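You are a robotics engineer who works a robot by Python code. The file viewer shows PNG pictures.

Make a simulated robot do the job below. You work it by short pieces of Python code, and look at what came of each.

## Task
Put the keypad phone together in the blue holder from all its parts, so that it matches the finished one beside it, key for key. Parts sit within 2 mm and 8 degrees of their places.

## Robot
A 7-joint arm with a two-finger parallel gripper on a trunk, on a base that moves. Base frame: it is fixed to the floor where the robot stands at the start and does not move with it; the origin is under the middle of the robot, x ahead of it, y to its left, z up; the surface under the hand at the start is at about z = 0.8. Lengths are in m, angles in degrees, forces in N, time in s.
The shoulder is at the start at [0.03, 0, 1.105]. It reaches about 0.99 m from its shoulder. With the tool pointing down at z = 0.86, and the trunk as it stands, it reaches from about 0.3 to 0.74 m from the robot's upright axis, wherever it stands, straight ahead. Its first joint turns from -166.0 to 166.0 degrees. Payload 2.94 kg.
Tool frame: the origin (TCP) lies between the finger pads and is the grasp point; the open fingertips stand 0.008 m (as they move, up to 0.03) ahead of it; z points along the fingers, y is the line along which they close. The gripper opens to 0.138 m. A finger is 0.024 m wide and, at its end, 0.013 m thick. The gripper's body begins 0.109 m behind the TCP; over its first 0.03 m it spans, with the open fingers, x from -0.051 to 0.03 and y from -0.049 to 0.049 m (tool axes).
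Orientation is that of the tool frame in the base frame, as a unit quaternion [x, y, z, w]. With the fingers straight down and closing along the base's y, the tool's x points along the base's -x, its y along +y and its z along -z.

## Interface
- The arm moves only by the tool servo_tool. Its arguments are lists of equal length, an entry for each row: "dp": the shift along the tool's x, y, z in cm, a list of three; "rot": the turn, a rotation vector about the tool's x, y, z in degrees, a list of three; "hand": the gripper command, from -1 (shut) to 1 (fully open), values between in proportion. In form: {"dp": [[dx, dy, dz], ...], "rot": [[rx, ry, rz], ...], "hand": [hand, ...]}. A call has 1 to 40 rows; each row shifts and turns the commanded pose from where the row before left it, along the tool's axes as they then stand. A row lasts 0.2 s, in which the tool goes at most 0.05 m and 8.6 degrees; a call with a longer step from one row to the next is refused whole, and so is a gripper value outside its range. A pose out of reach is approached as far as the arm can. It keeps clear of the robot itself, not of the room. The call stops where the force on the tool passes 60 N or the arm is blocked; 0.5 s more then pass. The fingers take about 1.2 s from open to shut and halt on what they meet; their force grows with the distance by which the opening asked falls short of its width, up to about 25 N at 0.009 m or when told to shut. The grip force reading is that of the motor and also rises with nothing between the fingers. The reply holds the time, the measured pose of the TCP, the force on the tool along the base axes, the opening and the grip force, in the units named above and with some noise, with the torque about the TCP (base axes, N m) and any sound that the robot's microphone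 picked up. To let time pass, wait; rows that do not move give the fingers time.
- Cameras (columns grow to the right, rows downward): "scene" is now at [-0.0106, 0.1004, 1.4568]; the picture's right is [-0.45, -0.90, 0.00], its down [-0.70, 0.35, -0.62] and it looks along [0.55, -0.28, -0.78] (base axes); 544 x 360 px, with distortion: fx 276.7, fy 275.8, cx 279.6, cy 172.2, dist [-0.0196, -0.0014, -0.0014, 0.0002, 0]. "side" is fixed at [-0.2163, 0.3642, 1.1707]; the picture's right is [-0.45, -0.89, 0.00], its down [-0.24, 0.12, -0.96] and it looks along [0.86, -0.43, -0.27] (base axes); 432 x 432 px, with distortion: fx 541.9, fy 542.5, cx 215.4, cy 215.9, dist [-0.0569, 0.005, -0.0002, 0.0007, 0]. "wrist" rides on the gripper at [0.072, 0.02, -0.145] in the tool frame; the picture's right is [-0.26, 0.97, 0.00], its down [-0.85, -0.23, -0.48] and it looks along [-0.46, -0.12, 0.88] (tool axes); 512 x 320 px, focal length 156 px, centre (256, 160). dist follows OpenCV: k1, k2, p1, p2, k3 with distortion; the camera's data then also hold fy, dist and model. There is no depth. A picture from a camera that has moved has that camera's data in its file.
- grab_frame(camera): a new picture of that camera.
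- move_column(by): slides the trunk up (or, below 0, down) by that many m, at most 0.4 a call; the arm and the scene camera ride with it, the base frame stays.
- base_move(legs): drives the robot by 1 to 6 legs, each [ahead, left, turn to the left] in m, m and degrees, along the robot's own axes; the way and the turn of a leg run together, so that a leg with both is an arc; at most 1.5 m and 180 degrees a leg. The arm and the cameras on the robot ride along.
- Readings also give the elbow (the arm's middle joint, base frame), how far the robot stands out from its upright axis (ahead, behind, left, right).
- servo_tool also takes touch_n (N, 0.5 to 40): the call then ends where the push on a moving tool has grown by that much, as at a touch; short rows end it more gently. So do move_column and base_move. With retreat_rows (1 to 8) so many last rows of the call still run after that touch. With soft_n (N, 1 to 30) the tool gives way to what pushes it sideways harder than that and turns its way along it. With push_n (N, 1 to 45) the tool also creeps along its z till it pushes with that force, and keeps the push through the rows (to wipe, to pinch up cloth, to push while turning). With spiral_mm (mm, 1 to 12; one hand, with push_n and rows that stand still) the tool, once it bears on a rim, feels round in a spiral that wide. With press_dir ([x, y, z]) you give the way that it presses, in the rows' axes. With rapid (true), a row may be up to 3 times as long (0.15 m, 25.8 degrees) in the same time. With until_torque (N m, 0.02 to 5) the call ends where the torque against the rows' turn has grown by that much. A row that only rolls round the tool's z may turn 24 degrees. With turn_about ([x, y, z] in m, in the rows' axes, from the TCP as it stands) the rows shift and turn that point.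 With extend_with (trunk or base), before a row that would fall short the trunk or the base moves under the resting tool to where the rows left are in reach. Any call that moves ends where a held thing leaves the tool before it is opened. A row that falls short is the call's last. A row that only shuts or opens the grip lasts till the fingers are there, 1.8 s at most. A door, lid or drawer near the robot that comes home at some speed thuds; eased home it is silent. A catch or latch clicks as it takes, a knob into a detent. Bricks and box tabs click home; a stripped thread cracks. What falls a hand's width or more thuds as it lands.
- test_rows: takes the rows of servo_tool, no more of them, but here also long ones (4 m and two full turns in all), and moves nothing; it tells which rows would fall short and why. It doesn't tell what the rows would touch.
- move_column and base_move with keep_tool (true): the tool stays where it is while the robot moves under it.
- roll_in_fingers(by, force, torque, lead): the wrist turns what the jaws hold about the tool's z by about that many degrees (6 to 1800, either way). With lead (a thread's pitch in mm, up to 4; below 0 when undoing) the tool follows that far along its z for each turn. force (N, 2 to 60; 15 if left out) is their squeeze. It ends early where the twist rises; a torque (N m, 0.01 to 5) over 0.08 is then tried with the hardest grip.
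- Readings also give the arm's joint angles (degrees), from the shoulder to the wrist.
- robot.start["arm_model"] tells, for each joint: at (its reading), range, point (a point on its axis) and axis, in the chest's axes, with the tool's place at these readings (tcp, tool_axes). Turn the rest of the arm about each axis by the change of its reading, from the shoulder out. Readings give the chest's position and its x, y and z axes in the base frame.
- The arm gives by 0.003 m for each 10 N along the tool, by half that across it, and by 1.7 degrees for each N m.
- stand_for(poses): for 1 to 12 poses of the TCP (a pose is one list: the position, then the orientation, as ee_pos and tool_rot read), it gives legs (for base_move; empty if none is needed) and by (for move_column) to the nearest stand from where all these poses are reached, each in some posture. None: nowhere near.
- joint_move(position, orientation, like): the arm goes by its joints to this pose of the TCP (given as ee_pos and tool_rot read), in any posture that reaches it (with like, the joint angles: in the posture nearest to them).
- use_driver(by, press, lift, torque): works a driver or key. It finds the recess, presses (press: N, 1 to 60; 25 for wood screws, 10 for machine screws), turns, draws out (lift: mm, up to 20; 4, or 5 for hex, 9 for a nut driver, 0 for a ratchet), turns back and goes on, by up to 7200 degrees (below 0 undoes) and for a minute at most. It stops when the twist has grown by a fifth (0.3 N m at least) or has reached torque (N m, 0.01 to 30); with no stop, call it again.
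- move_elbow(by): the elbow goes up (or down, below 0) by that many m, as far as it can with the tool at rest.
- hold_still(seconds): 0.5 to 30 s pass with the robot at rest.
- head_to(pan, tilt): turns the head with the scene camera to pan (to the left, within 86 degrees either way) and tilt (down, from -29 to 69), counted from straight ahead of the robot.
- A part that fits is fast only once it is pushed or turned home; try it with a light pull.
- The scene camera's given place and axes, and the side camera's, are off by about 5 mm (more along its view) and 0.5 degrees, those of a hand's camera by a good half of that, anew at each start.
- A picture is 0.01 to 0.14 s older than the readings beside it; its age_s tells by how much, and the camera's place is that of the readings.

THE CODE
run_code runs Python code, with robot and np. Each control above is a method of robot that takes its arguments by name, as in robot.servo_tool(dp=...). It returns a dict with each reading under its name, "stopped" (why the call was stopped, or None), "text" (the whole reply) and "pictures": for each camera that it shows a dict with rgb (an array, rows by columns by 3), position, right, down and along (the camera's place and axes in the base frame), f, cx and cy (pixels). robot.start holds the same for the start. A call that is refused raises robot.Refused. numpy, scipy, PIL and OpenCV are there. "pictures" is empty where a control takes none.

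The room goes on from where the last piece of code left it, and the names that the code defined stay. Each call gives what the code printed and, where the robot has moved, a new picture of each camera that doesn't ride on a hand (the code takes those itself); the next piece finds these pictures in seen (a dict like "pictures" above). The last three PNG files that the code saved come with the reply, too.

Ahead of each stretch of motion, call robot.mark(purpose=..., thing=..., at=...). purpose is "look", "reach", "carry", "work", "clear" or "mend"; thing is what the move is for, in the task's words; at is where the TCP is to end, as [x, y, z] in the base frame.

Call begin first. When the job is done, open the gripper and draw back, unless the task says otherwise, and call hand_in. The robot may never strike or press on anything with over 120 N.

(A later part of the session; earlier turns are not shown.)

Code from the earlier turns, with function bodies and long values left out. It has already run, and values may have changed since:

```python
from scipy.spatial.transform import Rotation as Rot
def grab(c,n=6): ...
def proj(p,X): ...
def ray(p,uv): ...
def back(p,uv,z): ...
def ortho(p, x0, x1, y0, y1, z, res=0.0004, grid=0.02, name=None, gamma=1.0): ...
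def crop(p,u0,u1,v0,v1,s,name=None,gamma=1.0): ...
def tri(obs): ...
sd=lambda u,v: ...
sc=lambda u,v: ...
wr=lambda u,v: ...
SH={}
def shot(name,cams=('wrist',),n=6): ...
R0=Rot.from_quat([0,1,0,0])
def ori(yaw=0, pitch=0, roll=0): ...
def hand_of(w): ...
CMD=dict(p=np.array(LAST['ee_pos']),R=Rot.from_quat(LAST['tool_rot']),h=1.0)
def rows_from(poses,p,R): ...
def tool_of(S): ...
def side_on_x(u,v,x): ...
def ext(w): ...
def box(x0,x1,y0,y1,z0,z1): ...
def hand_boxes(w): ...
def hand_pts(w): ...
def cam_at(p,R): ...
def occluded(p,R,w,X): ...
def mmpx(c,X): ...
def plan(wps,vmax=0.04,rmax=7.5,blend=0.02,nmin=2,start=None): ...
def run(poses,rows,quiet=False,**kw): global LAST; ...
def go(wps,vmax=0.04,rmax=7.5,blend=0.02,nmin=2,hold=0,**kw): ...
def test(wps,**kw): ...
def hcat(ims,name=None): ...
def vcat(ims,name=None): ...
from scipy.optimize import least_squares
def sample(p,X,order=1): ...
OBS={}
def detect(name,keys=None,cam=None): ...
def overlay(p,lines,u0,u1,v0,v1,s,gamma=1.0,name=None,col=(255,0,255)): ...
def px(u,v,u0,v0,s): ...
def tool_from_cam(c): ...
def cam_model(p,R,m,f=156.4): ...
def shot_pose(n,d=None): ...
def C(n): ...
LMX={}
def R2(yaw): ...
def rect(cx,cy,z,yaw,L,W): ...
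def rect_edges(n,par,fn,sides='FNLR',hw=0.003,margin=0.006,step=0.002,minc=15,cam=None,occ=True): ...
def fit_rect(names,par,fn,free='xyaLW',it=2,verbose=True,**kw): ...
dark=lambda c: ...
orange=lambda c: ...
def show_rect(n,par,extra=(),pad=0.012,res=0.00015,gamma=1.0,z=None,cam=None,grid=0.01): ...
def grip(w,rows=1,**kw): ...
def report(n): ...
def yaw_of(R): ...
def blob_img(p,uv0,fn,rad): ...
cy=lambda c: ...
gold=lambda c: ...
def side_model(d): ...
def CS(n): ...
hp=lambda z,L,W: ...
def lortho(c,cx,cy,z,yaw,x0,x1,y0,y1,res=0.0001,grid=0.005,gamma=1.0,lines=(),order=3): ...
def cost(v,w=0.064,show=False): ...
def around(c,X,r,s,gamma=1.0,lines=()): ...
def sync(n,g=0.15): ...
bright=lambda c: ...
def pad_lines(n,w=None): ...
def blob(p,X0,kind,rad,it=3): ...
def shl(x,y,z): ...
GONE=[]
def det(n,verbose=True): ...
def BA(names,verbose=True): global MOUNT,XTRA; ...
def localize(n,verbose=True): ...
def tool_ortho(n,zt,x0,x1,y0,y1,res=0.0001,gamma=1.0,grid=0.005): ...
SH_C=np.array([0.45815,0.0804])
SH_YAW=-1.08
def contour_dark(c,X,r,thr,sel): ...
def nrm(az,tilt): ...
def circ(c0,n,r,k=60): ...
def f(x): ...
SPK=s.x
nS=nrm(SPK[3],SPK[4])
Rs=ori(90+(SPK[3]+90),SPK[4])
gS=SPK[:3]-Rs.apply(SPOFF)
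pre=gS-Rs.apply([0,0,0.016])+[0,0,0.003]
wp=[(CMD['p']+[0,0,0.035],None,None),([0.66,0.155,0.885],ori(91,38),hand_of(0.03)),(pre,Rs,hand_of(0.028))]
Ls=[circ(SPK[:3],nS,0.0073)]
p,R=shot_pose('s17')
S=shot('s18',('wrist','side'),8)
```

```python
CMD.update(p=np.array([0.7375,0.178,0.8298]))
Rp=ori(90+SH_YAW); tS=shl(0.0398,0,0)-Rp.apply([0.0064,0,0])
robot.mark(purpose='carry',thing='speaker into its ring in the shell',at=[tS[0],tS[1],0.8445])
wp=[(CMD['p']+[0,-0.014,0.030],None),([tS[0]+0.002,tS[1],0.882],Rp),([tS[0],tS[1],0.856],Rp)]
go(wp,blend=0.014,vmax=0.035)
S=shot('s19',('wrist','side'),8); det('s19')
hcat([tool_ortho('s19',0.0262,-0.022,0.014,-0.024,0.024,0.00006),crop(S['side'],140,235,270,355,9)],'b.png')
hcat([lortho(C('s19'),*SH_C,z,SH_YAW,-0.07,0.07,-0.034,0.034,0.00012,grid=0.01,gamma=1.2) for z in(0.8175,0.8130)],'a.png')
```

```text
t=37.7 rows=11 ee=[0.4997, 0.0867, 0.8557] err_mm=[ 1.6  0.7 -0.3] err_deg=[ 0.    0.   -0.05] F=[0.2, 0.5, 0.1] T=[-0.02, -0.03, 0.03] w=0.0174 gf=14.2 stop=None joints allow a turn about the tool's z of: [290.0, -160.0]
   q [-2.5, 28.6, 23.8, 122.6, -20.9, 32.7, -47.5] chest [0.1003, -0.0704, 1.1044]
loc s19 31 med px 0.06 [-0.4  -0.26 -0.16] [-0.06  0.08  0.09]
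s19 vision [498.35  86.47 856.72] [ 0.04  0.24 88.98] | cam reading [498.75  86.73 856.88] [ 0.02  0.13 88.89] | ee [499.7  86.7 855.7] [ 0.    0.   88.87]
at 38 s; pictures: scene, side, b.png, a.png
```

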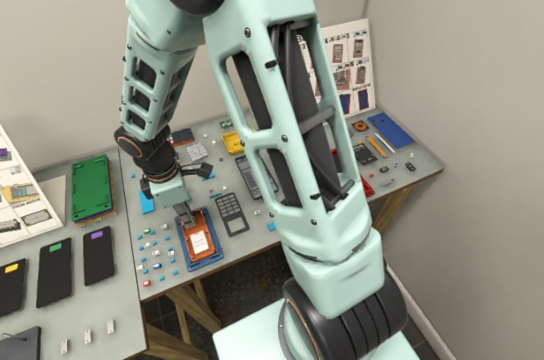

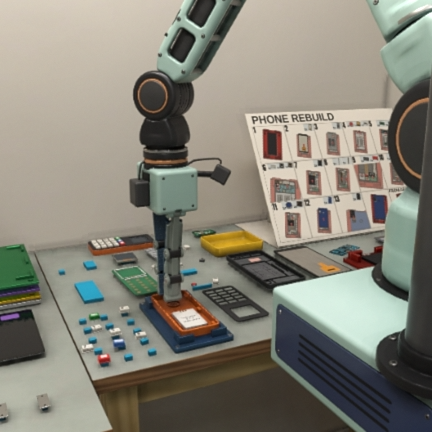

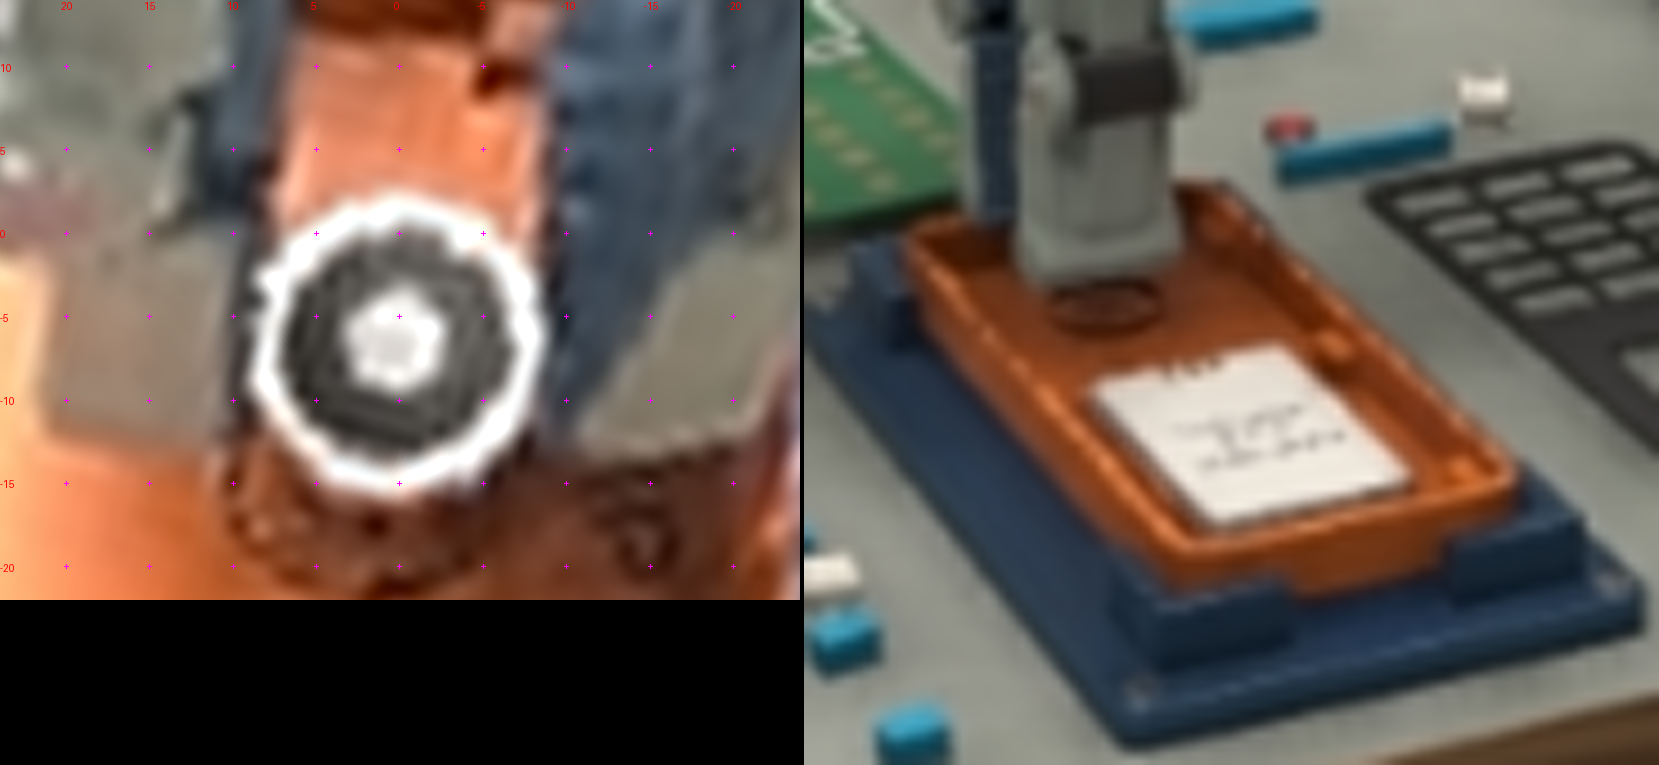

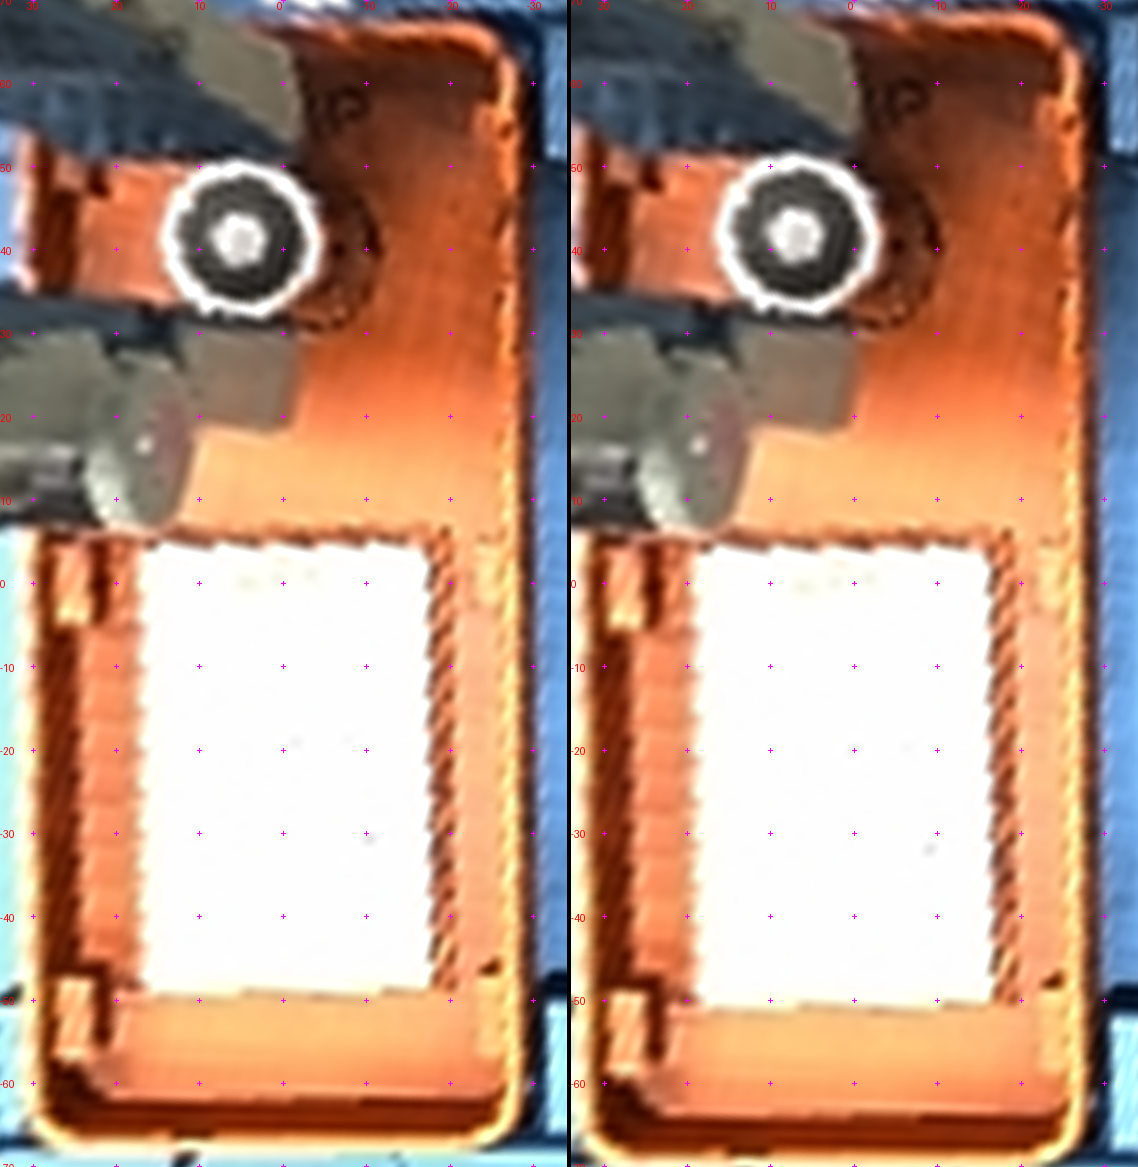

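```python
sync('s19')
def aim(n,off,target):
    """TCP xy that puts the tool-frame point off over target, with the tool turned as it is in shot n"""
    p,R=shot_pose(n); d=np.array(target)[:2]-(p+R.apply(off))[:2]; print('correction mm',(d*1000).round(2)); return p[:2]+d
t=aim('s19',[0.0065,0.0002,0.0275],shl(0.0398,0,0))
go([([t[0],t[1],0.853],None),([t[0],t[1],0.840],None)],vmax=0.003,blend=0.001,touch_n=4)
S=shot('s20',('wrist','side'),8); det('s20'); aim('s20',[0.0065,0.0002,0.0275],shl(0.0398,0,0))
hcat([tool_ortho('s20',0.0262,-0.022,0.014,-0.024,0.024,0.00006),crop(S['side'],140,235,270,355,9)],'b.png')
```

```text
sync [0.29 0.42 0.72] [-0.13  0.18  0.06]
correction mm [-0.01 -0.26]
t=39.6 rows=8 ee=[0.4986, 0.0855, 0.8442] err_mm=[ 0.3 -0.7  4.2] err_deg=[ 0.02 -0.03 -0.06] F=[0.7, 0.6, 0.6] T=[-0.01, -0.01, 0.0] w=0.0174 gf=14.3 stop=stopped in row 7: the force on the tool changed by as much as was asked; the commanded pose now lies on the row's line, as far along as the tool got joints allow a turn about the tool's z of: [290.0, -160.0] stopped in row 7: the force on the tool changed by as much as was asked; the commanded pose now lies on the row's line, as far along as the tool got
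   q [-3.3, 30.1, 22.7, 122.7, -22.0, 31.0, -46.6] chest [0.1004, -0.0704, 1.1043]
loc s20 30 med px 0.05 [-0.56 -0.19  0.22] [-0.03  0.07  0.1 ]
s20 vision [498.45  85.63 844.65] [ 0.06  0.17 88.99] | cam reading [499.01  85.82 844.43] [ 0.03  0.08 88.89] | ee [498.6  85.5 844.2] [ 0.    0.   88.87]
correction mm [-0.13  0.55]
at 40 s; pictures: scene, side, b.png
```

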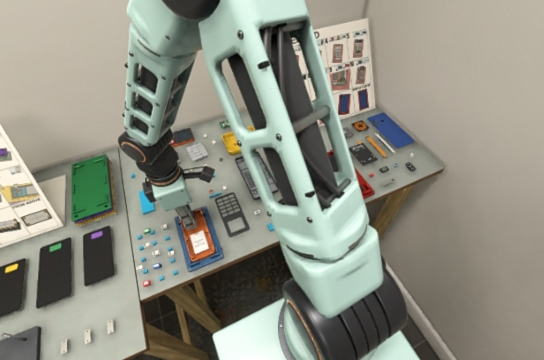

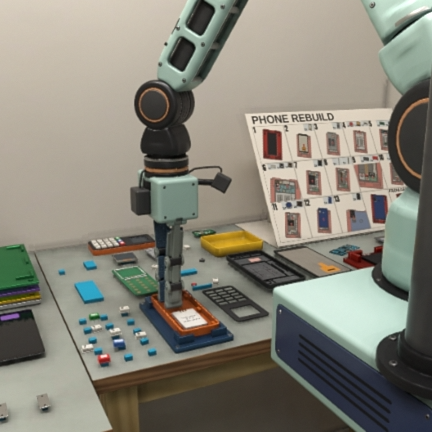

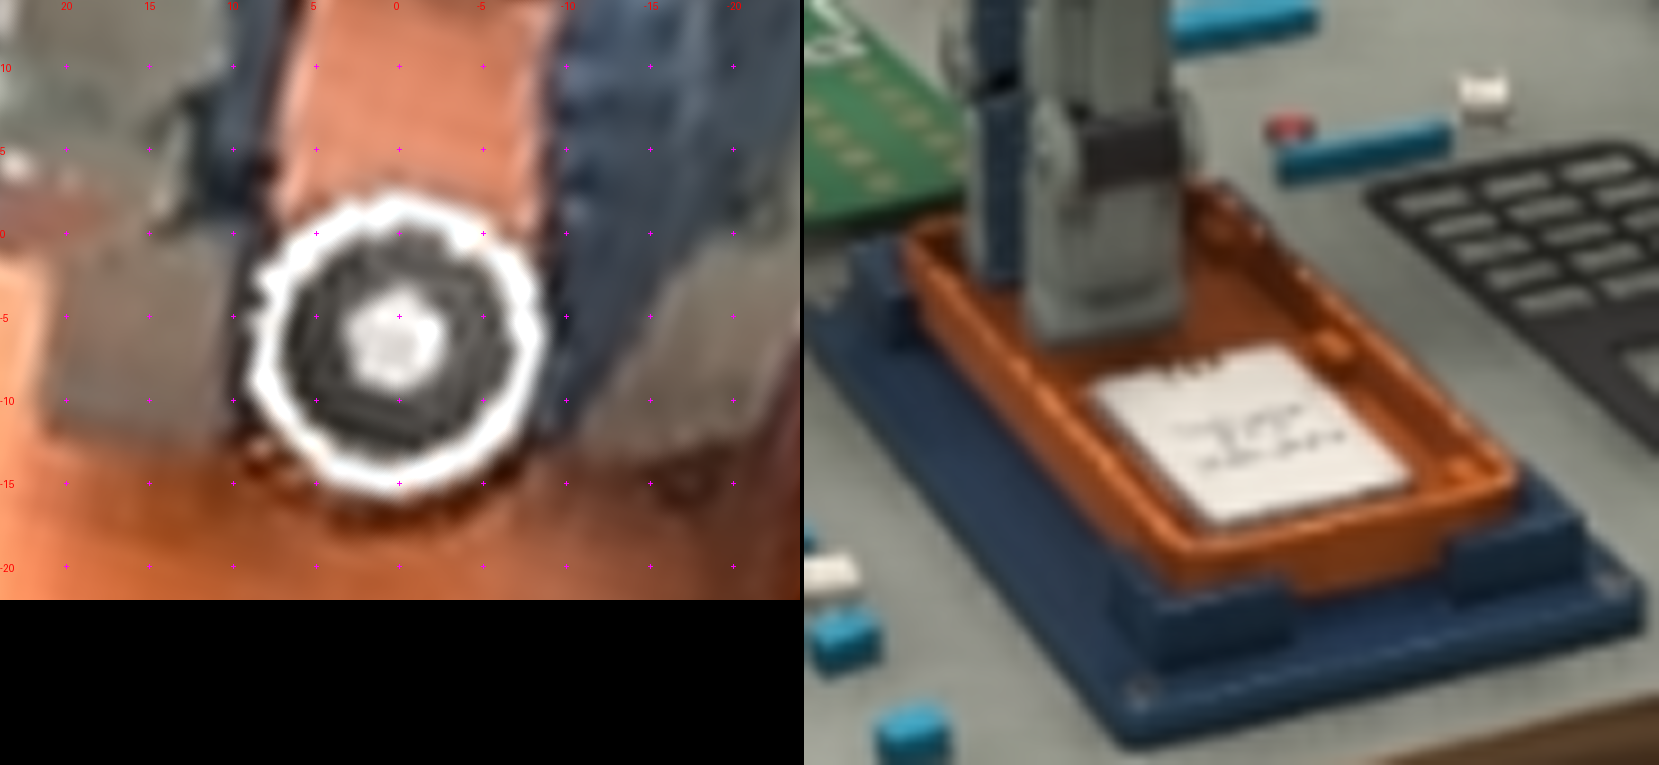

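```python
sync('s20',0)
go([(CMD['p']+[-0.0001,0.0004,0],None)],nmin=1,quiet=True)
robot.mark(purpose='clear',thing='speaker',at=(CMD['p']+[0,0,0.03]).tolist())
grip(0.0200)
S=shot('s21',('wrist','side'),8); det('s21')
hcat([lortho(C('s21'),*SH_C,0.8165,SH_YAW,0.02,0.06,-0.02,0.02,0.00005,gamma=1.0),lortho(C('s8'),*SH_C,0.8145,SH_YAW,0.02,0.06,-0.02,0.02,0.00005,gamma=1.0)],'b.png')
```

```text
sync [-0.15  0.13  0.45] [-0.05  0.12  0.06]
t=40.4 rows=3 ee=[0.5001, 0.0854, 0.8451] err_mm=[ 1.7 -0.6  0.5] err_deg=[ 0.02 -0.03 -0.06] F=[-0.1, 0.5, 1.1] T=[-0.02, 0.0, 0.02] w=0.0174 gf=14.0 stop=None joints allow a turn about the tool's z of: [290.0, -160.0]
t=41.0 rows=1 ee=[0.5001, 0.0855, 0.8451] err_mm=[ 1.7 -0.5  0.5] err_deg=[ 0.02 -0.03 -0.06] F=[-1.4, -0.3, -0.6] T=[-0.01, 0.01, 0.0] w=0.0198 gf=0.1 stop=None mean force: [0.12, 0.02, 0.06] joints allow a turn about the tool's z of: [290.0, -160.0]
loc s21 31 med px 0.04 [-0.23  0.68 -0.39] [-0.04  0.06  0.07]
s21 vision [498.73  86.65 844.7 ] [ 0.07  0.22 88.98] | cam reading [498.96  85.96 845.09] [ 0.05  0.14 88.91] | ee [500.1  85.5 845.1] [ 0.    0.   88.87]
at 41 s; pictures: scene, side, b.png
```

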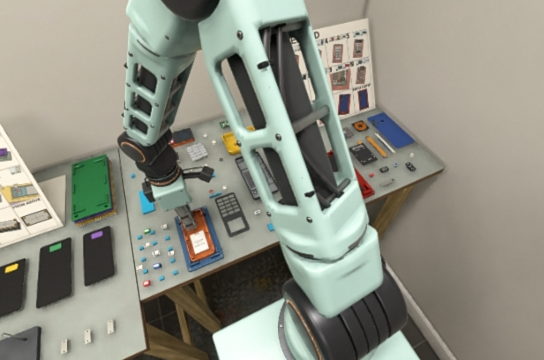

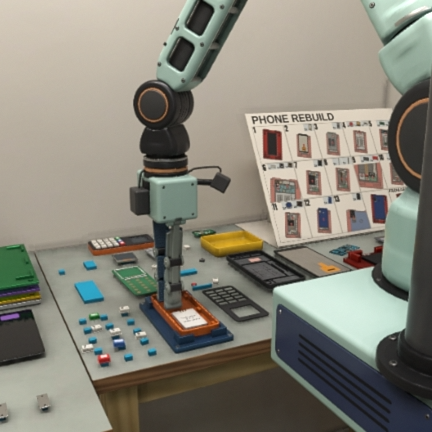

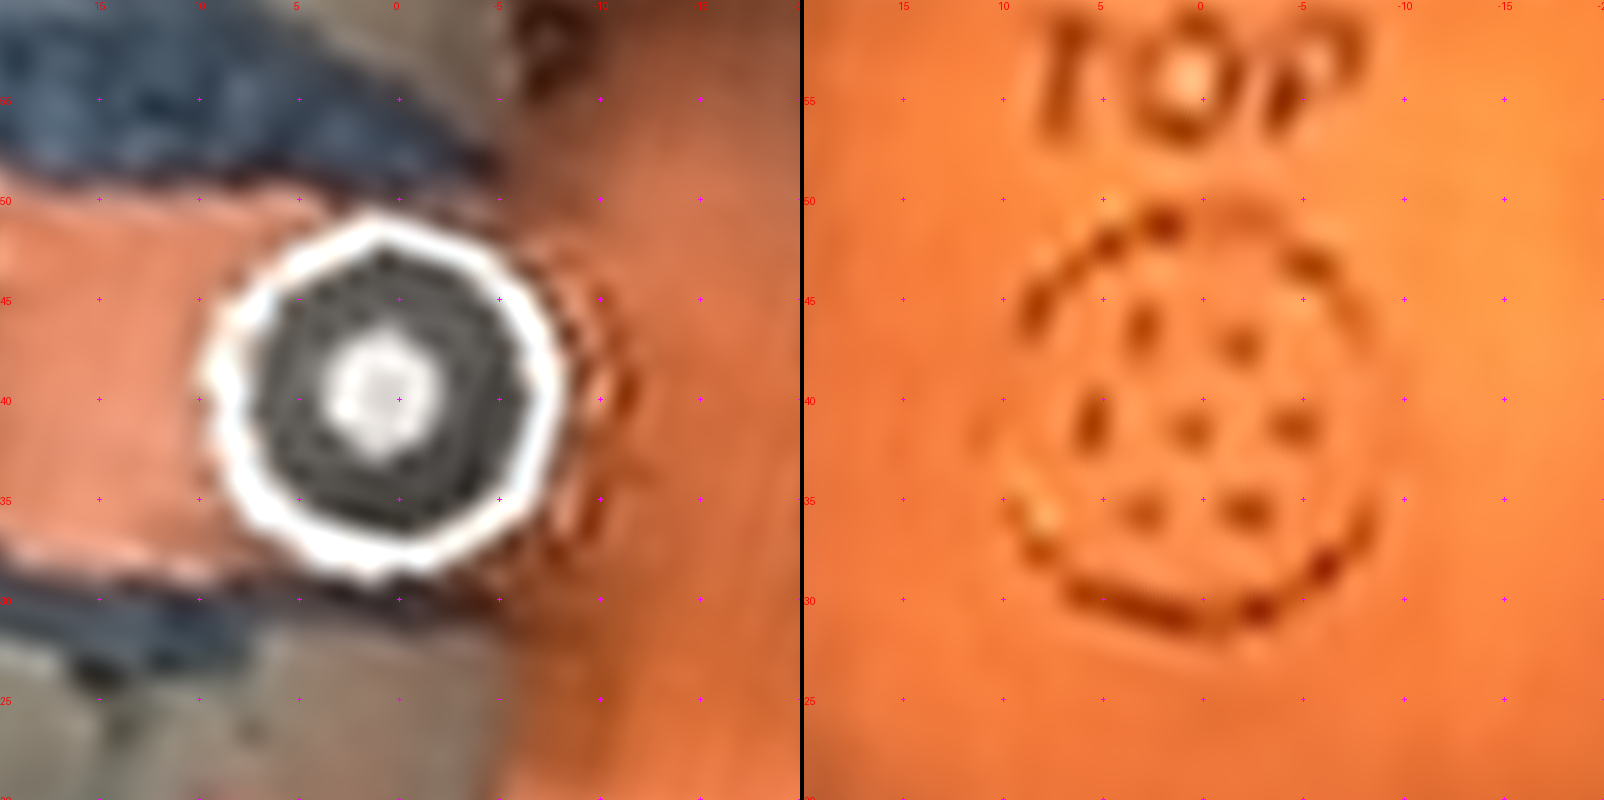

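```python
green=lambda c:c[...,1]-0.5*(c[...,0]+c[...,2])
PB=fit_rect(['s2','s3','s4','s10','s12'],[0.634,0.0935,0.8079,2.2,0.127,0.053],green,margin=0.008,minc=8)
for n in['s3','s10']: fit_rect([n],PB,green,margin=0.008,minc=8)
pads=np.array([LMX[f'pad{i}{j}'] for i in range(5) for j in range(3)])
loc=(pads-PB[:3])@R2(PB[3]); print((loc[:,:2]*1000).round(1).reshape(5,6))
hcat([lortho(C(n),PB[0],PB[1],0.8079,PB[3],-0.07,0.07,-0.034,0.034,0.00012,grid=0.01,gamma=1.0,lines=[rect(*PB)]) for n in('s10','s12','s16')],'a.png')
hcat([lortho(C(n),0.753,0.076,0.809,0,-0.03,0.03,-0.028,0.028,0.0001,grid=0.005,gamma=1.0) for n in('s10','s16','s4')],'b.png')
vcat([hcat([crop(SH['s10']['wrist'],160,270,0,50,8,gamma=2),crop(SH['s1']['side'],135,190,238,268,13,gamma=1)]),crop(SH['s17']['wrist'],100,512,0,110,4,gamma=1)],'c.png')
```

```text
rect ['s2', 's3', 's4', 's10', 's12'] c [633.03  94.17 807.9 ] yaw 2.3 LW [127.06  53.  ] n {'F': 27, 'N': 95, 'L': 232, 'R': 232} mad 0.18
rect ['s3'] c [633.4   94.52 807.9 ] yaw 2.59 LW [127.71  52.89] n {'F': 1, 'N': 19, 'L': 38, 'R': 29} mad 0.06
rect ['s10'] c [633.17  94.07 807.9 ] yaw 2.49 LW [126.81  52.98] n {'F': 19, 'N': 19, 'L': 56, 'R': 52} mad 0.1
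[[-54.5  16.8 -54.5  -0.2 -54.5 -17.1]
 [-42.   16.9 -42.   -0.1 -41.9 -17.1]
 [-29.4  16.9 -29.4  -0.2 -29.3 -17.1]
 [-16.8  16.9 -16.8  -0.1 -16.8 -17.1]
 [ -4.2  16.8  -4.2  -0.1  -4.2 -17.1]]
at 41 s; pictures: a.png, b.png, c.png
```

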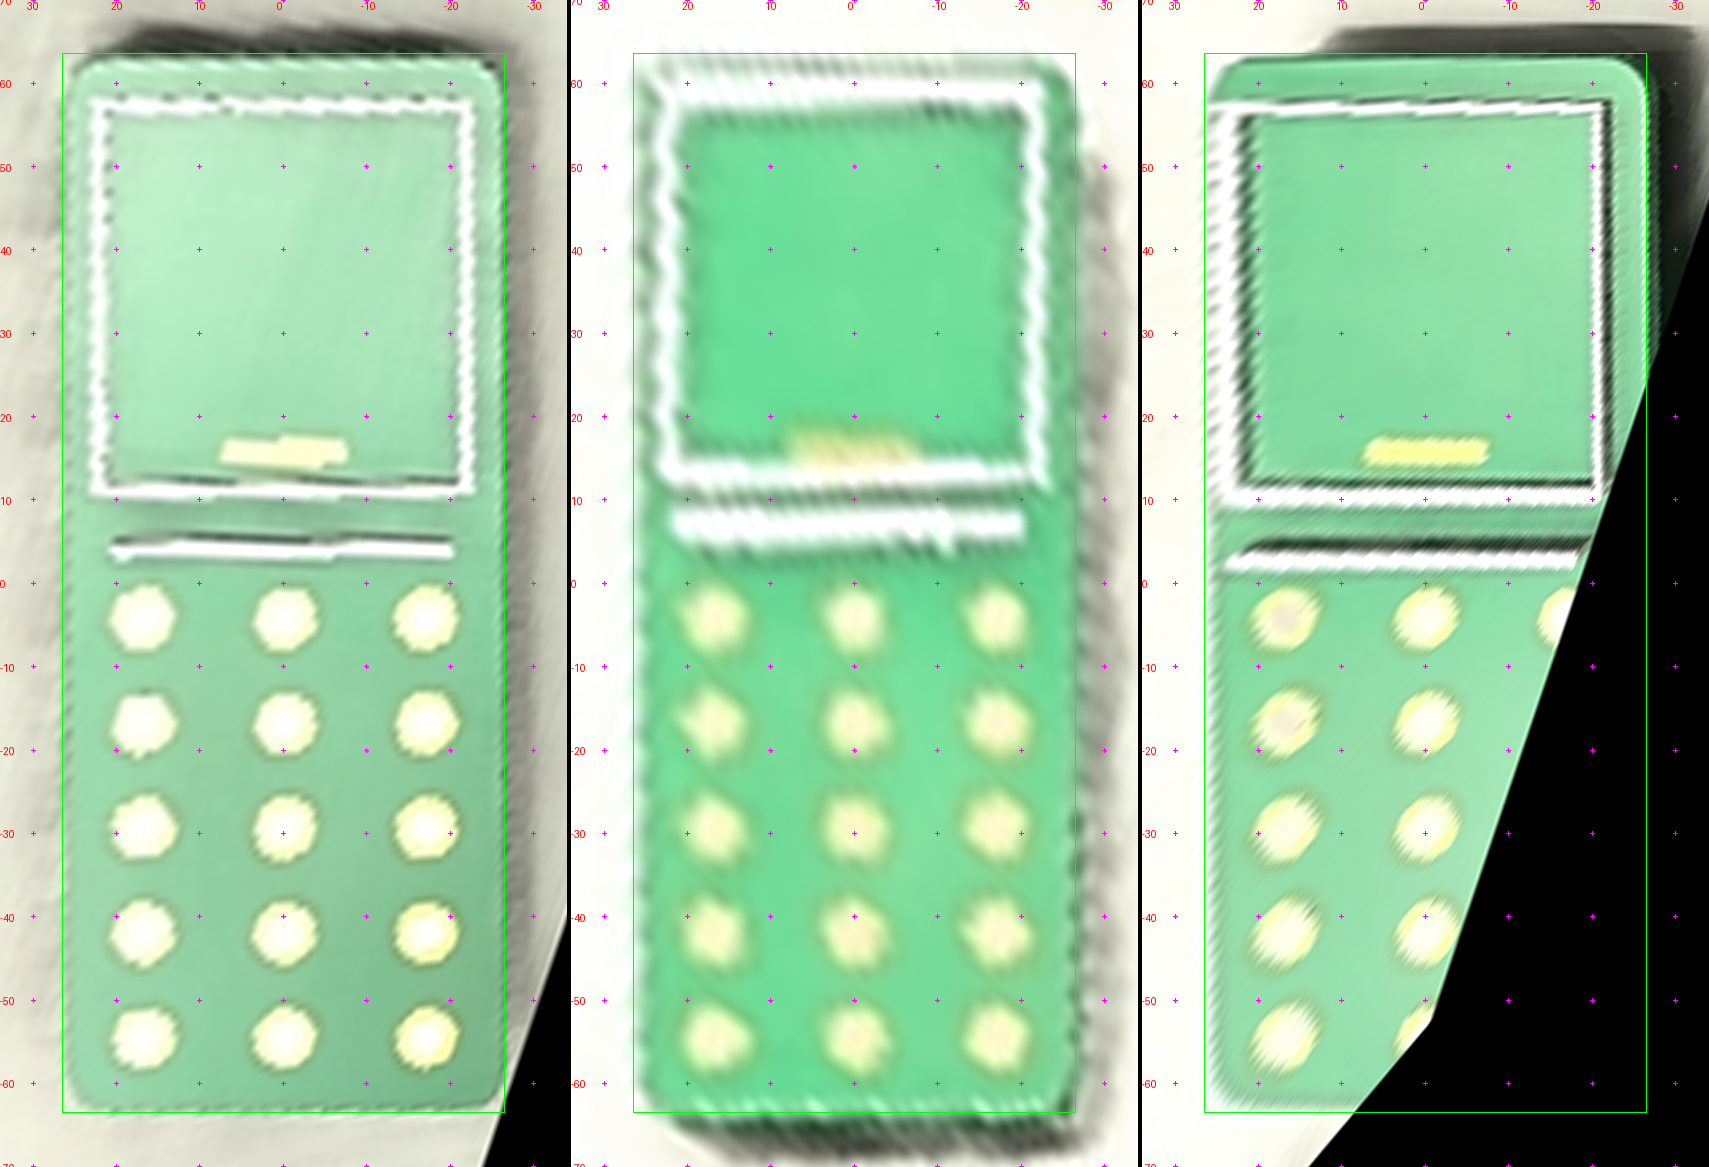

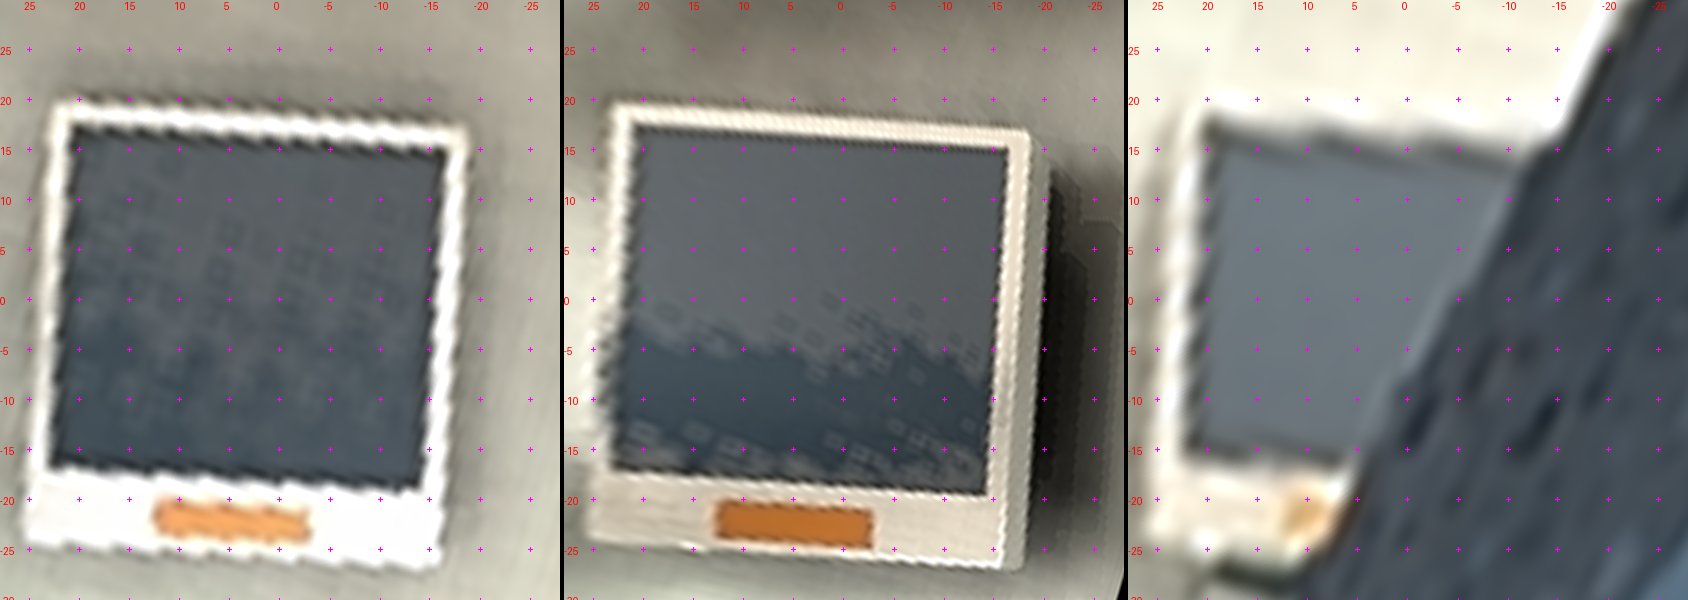

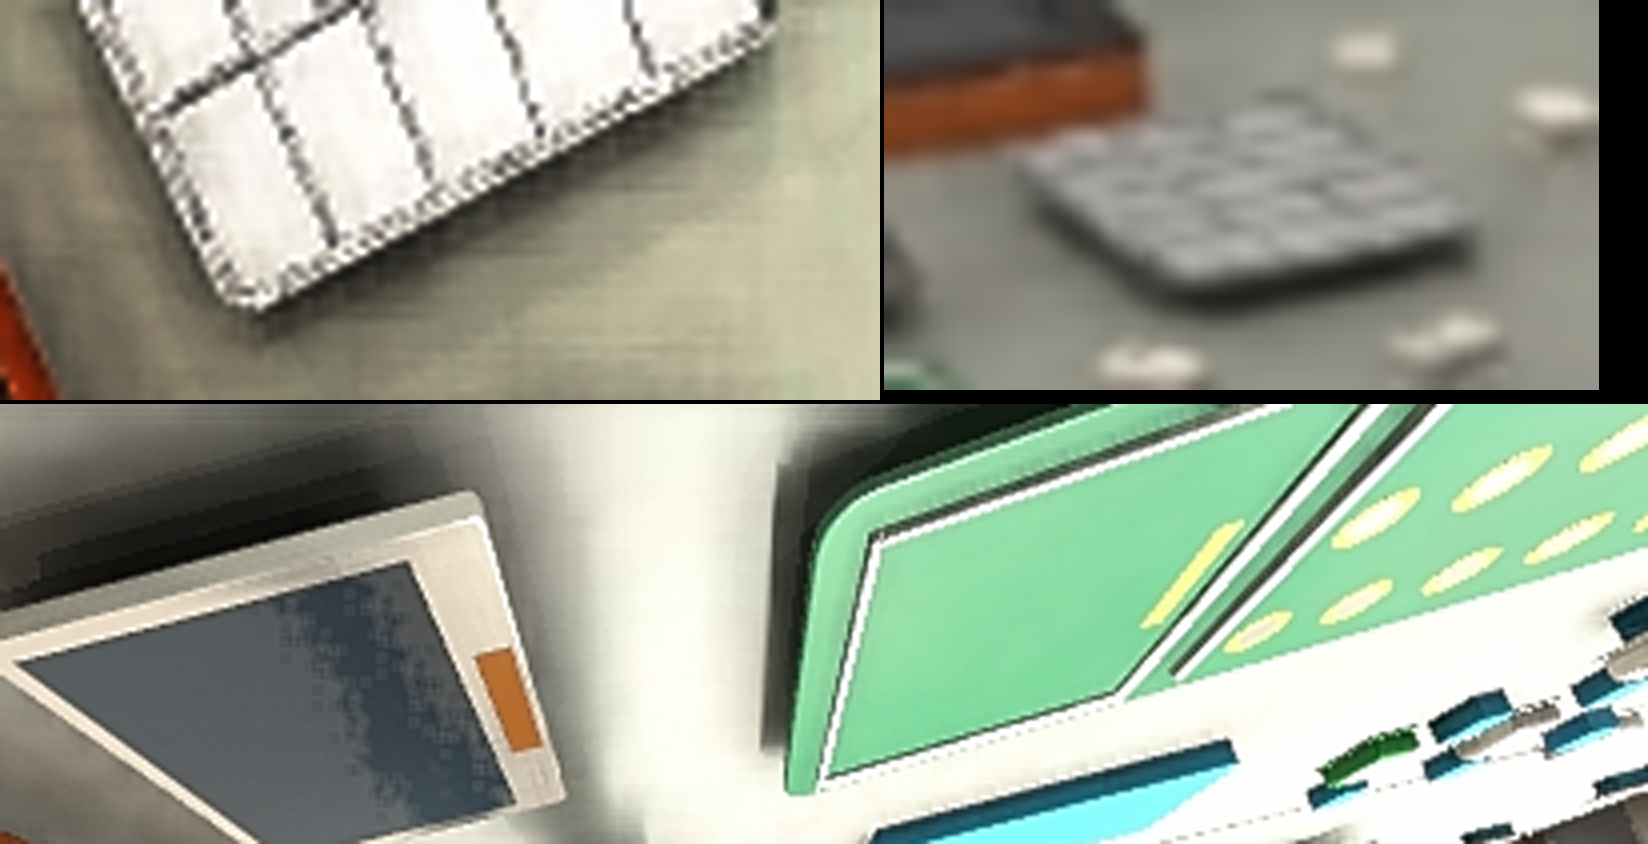

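```python
sync('s21',0)
gP=np.array([0.63305,0.09405,0.8060+ext(0.053)]); Rg=ori(2.3)
robot.mark(purpose='reach',thing='green circuit board',at=gP.tolist())
wp=[(CMD['p']+[0,0,0.024],None,None),(gP+[0,0,0.030],Rg,hand_of(0.062)),(gP+[0,0,0.0005],Rg,None)]
go(wp,blend=0.014,vmax=0.02,rmax=8)
S=shot('s22',('wrist','side'),8); det('s22'); print(gP)
cs=CS('s22')
Ls=[circ(shl(0.0398,0,0.8168),np.array([0,0,1.]),0.0087),rect(*shl(-0.022,0,0.8178),SH_YAW,0.053,0.034),rect(*shl(0,0,0.823),SH_YAW,0.132,0.058)]
vcat([overlay(cs,Ls,145,230,282,340,12),crop(cs,145,230,282,340,12)],'a.png')
hcat([overlay(C('s22'),pad_lines('s22'),195,320,70,200,7),overlay(cs,pad_lines('s22'),100,175,240,305,11)],'b.png')
```

```text
sync [0.37 0.62 0.05] [-0.08  0.16  0.06]
t=44.8 rows=16 ee=[0.6338, 0.0935, 0.838] err_mm=[ 0.8 -0.5  1.4] err_deg=[-0.23 -0.   -0.12] F=[0.2, 0.8, 0.8] T=[-0.01, 0.0, 0.01] w=0.0619 gf=0.1 stop=None joints allow a turn about the tool's z of: [200.0, -230.0]
   q [-16.4, 42.7, 2.3, 95.3, -2.4, 42.1, 17.6] chest [0.1004, -0.0704, 1.1044]
loc s22 30 med px 0.04 [ 0.93 -0.56  0.81] [-0.03  0.02  0.03]
s22 vision [632.39  93.43 837.48] [0.01 0.11 2.17] | cam reading [631.46  93.99 836.67] [0.04 0.09 2.14] | ee [633.8  93.5 838. ] [-0.23  0.    2.18]
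[0.63305    0.09405    0.83613414]
at 45 s; pictures: scene, side, a.png, b.png
```

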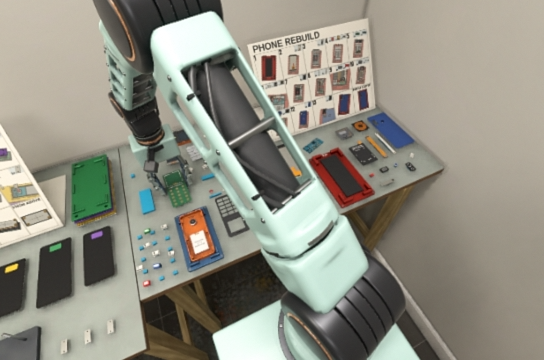

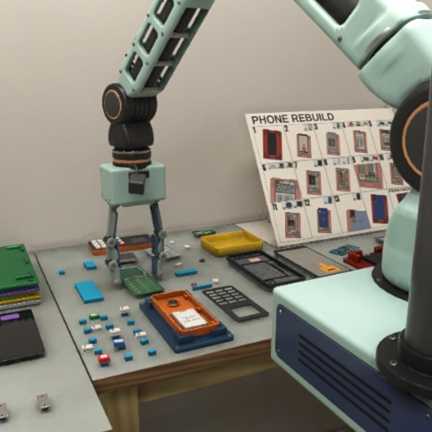

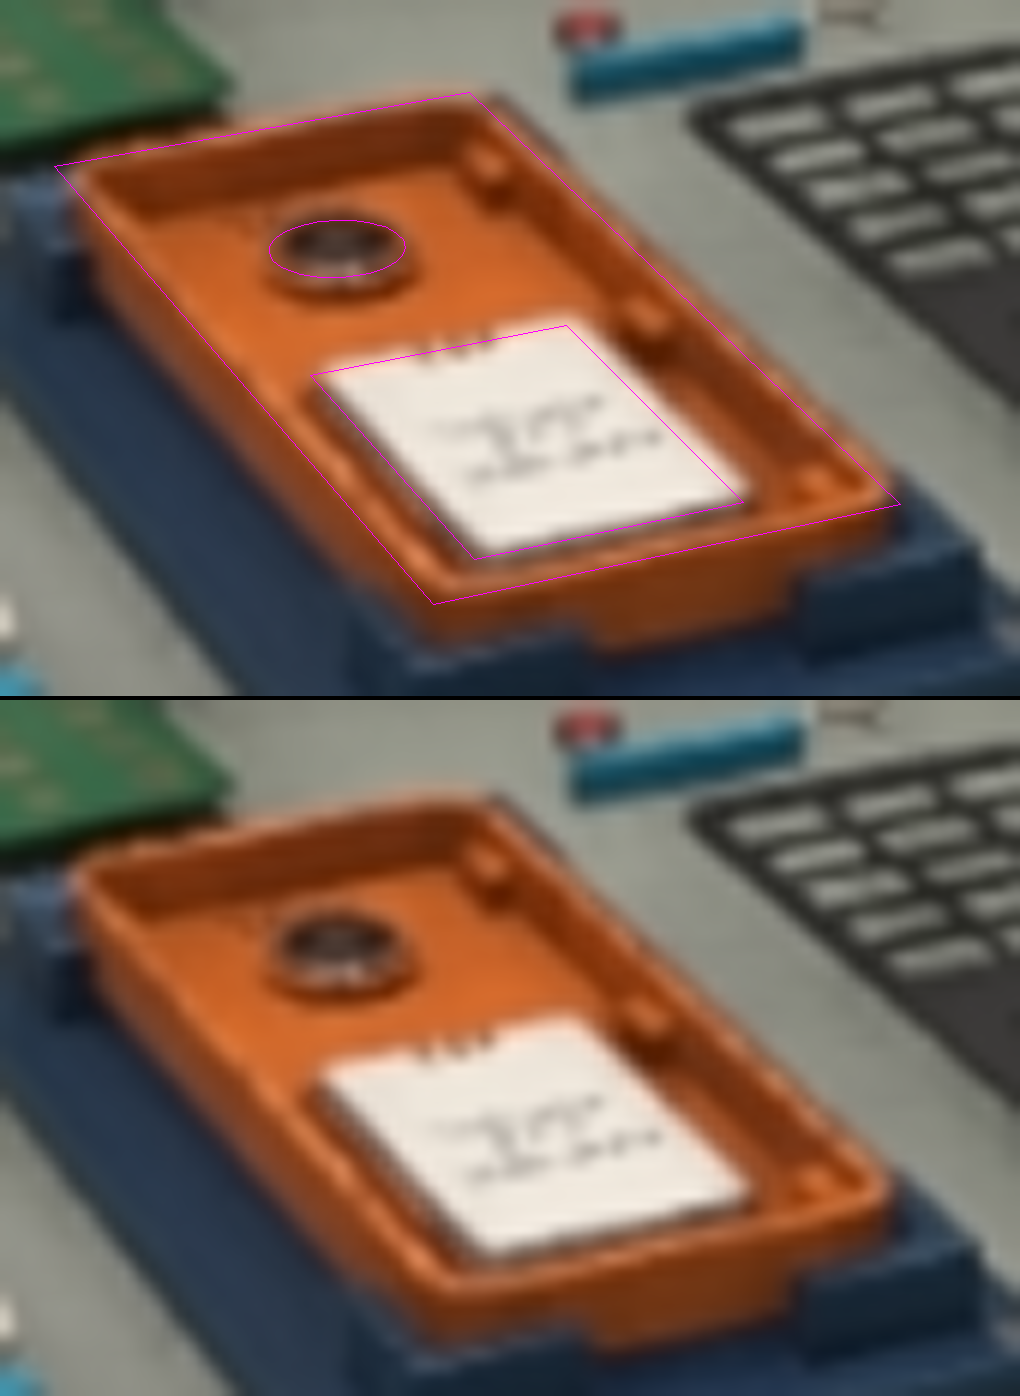

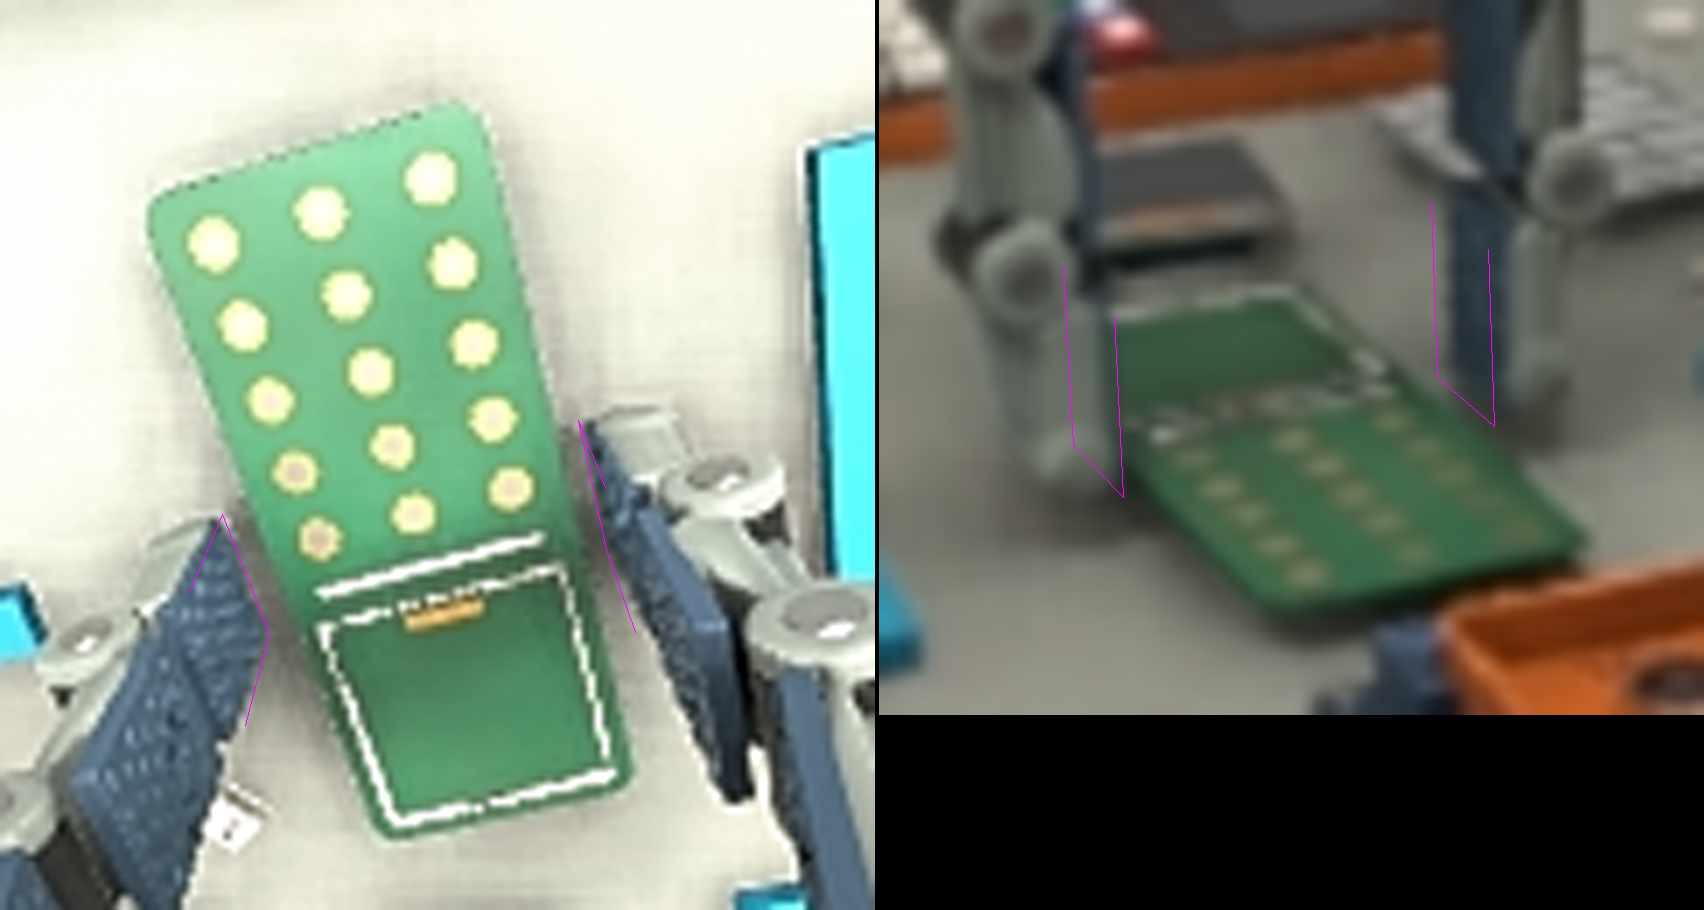

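```python
sync('s22')
go([([0.6328,0.0938,0.8358],None)],nmin=1,quiet=True)
grip(0.0455)
S=shot('s23',('wrist','side'),8)
PADS0={k:LMX[k].copy() for k in LMX if k.startswith('pad')}
GONE.append('pad'); det('s23'); print(list(OBS['s23']))
PADM={f'pad{i}{j}':np.array([-0.0545+0.012585*i,0.017-0.017*j,0]) for i in range(5) for j in range(3)}
def pcb_pose(n,guess,Rg,use=None,free_tilt=True):
    """pose of the board's top centre from its gold pads"""
    c=C(n); U=[];M=[]
    for k,m in PADM.items():
        if use and k not in use: continue
        X=guess+Rg.apply(m); b=blob(c,X,'pad',0.0058)
        if b is None or abs(b[1]-38)>9: continue
        U.append(proj(c,b[0])); M.append(m)
    U=np.array(U); M=np.array(M)
    s=least_squares(lambda d:np.r_[(proj(c,guess+d[:3]+(Rot.from_rotvec(d[3:])*Rg).apply(M))-U).ravel()/0.08,d[3:5]/(0.02 if free_tilt else 0.0005)],np.zeros(6),x_scale=1e-3,loss='soft_l1')
    P=guess+s.x[:3]; Rb=Rot.from_rotvec(s.x[3:])*Rg; p,R=shot_pose(n)
    print('pcb',n,len(U),(P*1000).round(2),Rb.as_euler('xyz',degrees=True).round(2),'in tool',(R.inv().apply(P-p)*1000).round(2),(R0*R.inv()*Rb).as_euler('xyz',degrees=True).round(2),'med',np.median(np.abs(s.fun))*0.08)
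    return P,Rb
pcb_pose('s22',np.array([0.63305,0.09405,0.8079]),Rot.from_euler('z',2.3,degrees=True))
P23,Rb23=pcb_pose('s23',np.array([0.63305,0.09405,0.8079]),Rot.from_euler('z',2.3,degrees=True))
hcat([overlay(C('s23'),pad_lines('s23'),195,320,70,200,7),overlay(CS('s23'),pad_lines('s23'),100,175,240,305,11)],'b.png')
```

```text
sync [-0.66 -0.62  0.84] [ 0.01  0.11 -0.13]
t=45.6 rows=3 ee=[0.6323, 0.0969, 0.8362] err_mm=[-0.5  3.1  0.4] err_deg=[-0.23 -0.02 -0.1 ] F=[-0.1, -0.3, -0.5] T=[-0.01, 0.0, 0.0] w=0.0619 gf=0.0 stop=None joints allow a turn about the tool's z of: [200.0, -230.0]
t=46.2 rows=1 ee=[0.6336, 0.0939, 0.8356] err_mm=[ 0.8  0.1 -0.2] err_deg=[-0.23  0.09 -0.1 ] F=[-0.5, 0.6, -0.2] T=[-0.02, 0.02, 0.01] w=0.0531 gf=17.5 stop=None mean force: [0.56, -0.11, 0.18] joints allow a turn about the tool's z of: [200.0, -230.0]
loc s23 15 med px 0.06 [-0.23  0.36  0.22] [0.04 0.04 0.02]
s23 vision [633.52  94.04 836.06] [-0.03  0.1   2.2 ] | cam reading [633.76  93.68 835.84] [-0.07  0.06  2.18] | ee [633.6  93.9 835.6] [-0.23  0.11  2.18]
['ho00', 'ho01', 'ho02', 'ho10', 'ho11', 'ho12', 'ho20', 'ho21', 'ho22', 'ho30', 'ho31', 'ho32', 'ho40', 'ho41', 'ho42']
pcb s22 15 [632.92  94.08 808.17] [-0.    0.13  2.33] in tool [-0.61  0.62 29.31] [-0.01  0.02  0.16] med 0.02690256218778586
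pcb s23 15 [632.97  94.23 808.38] [0.16 0.2  2.4 ] in tool [ 0.5   0.22 27.68] [0.19 0.1  0.2 ] med 0.03431676663198857
at 46 s; pictures: scene, side, b.png
```

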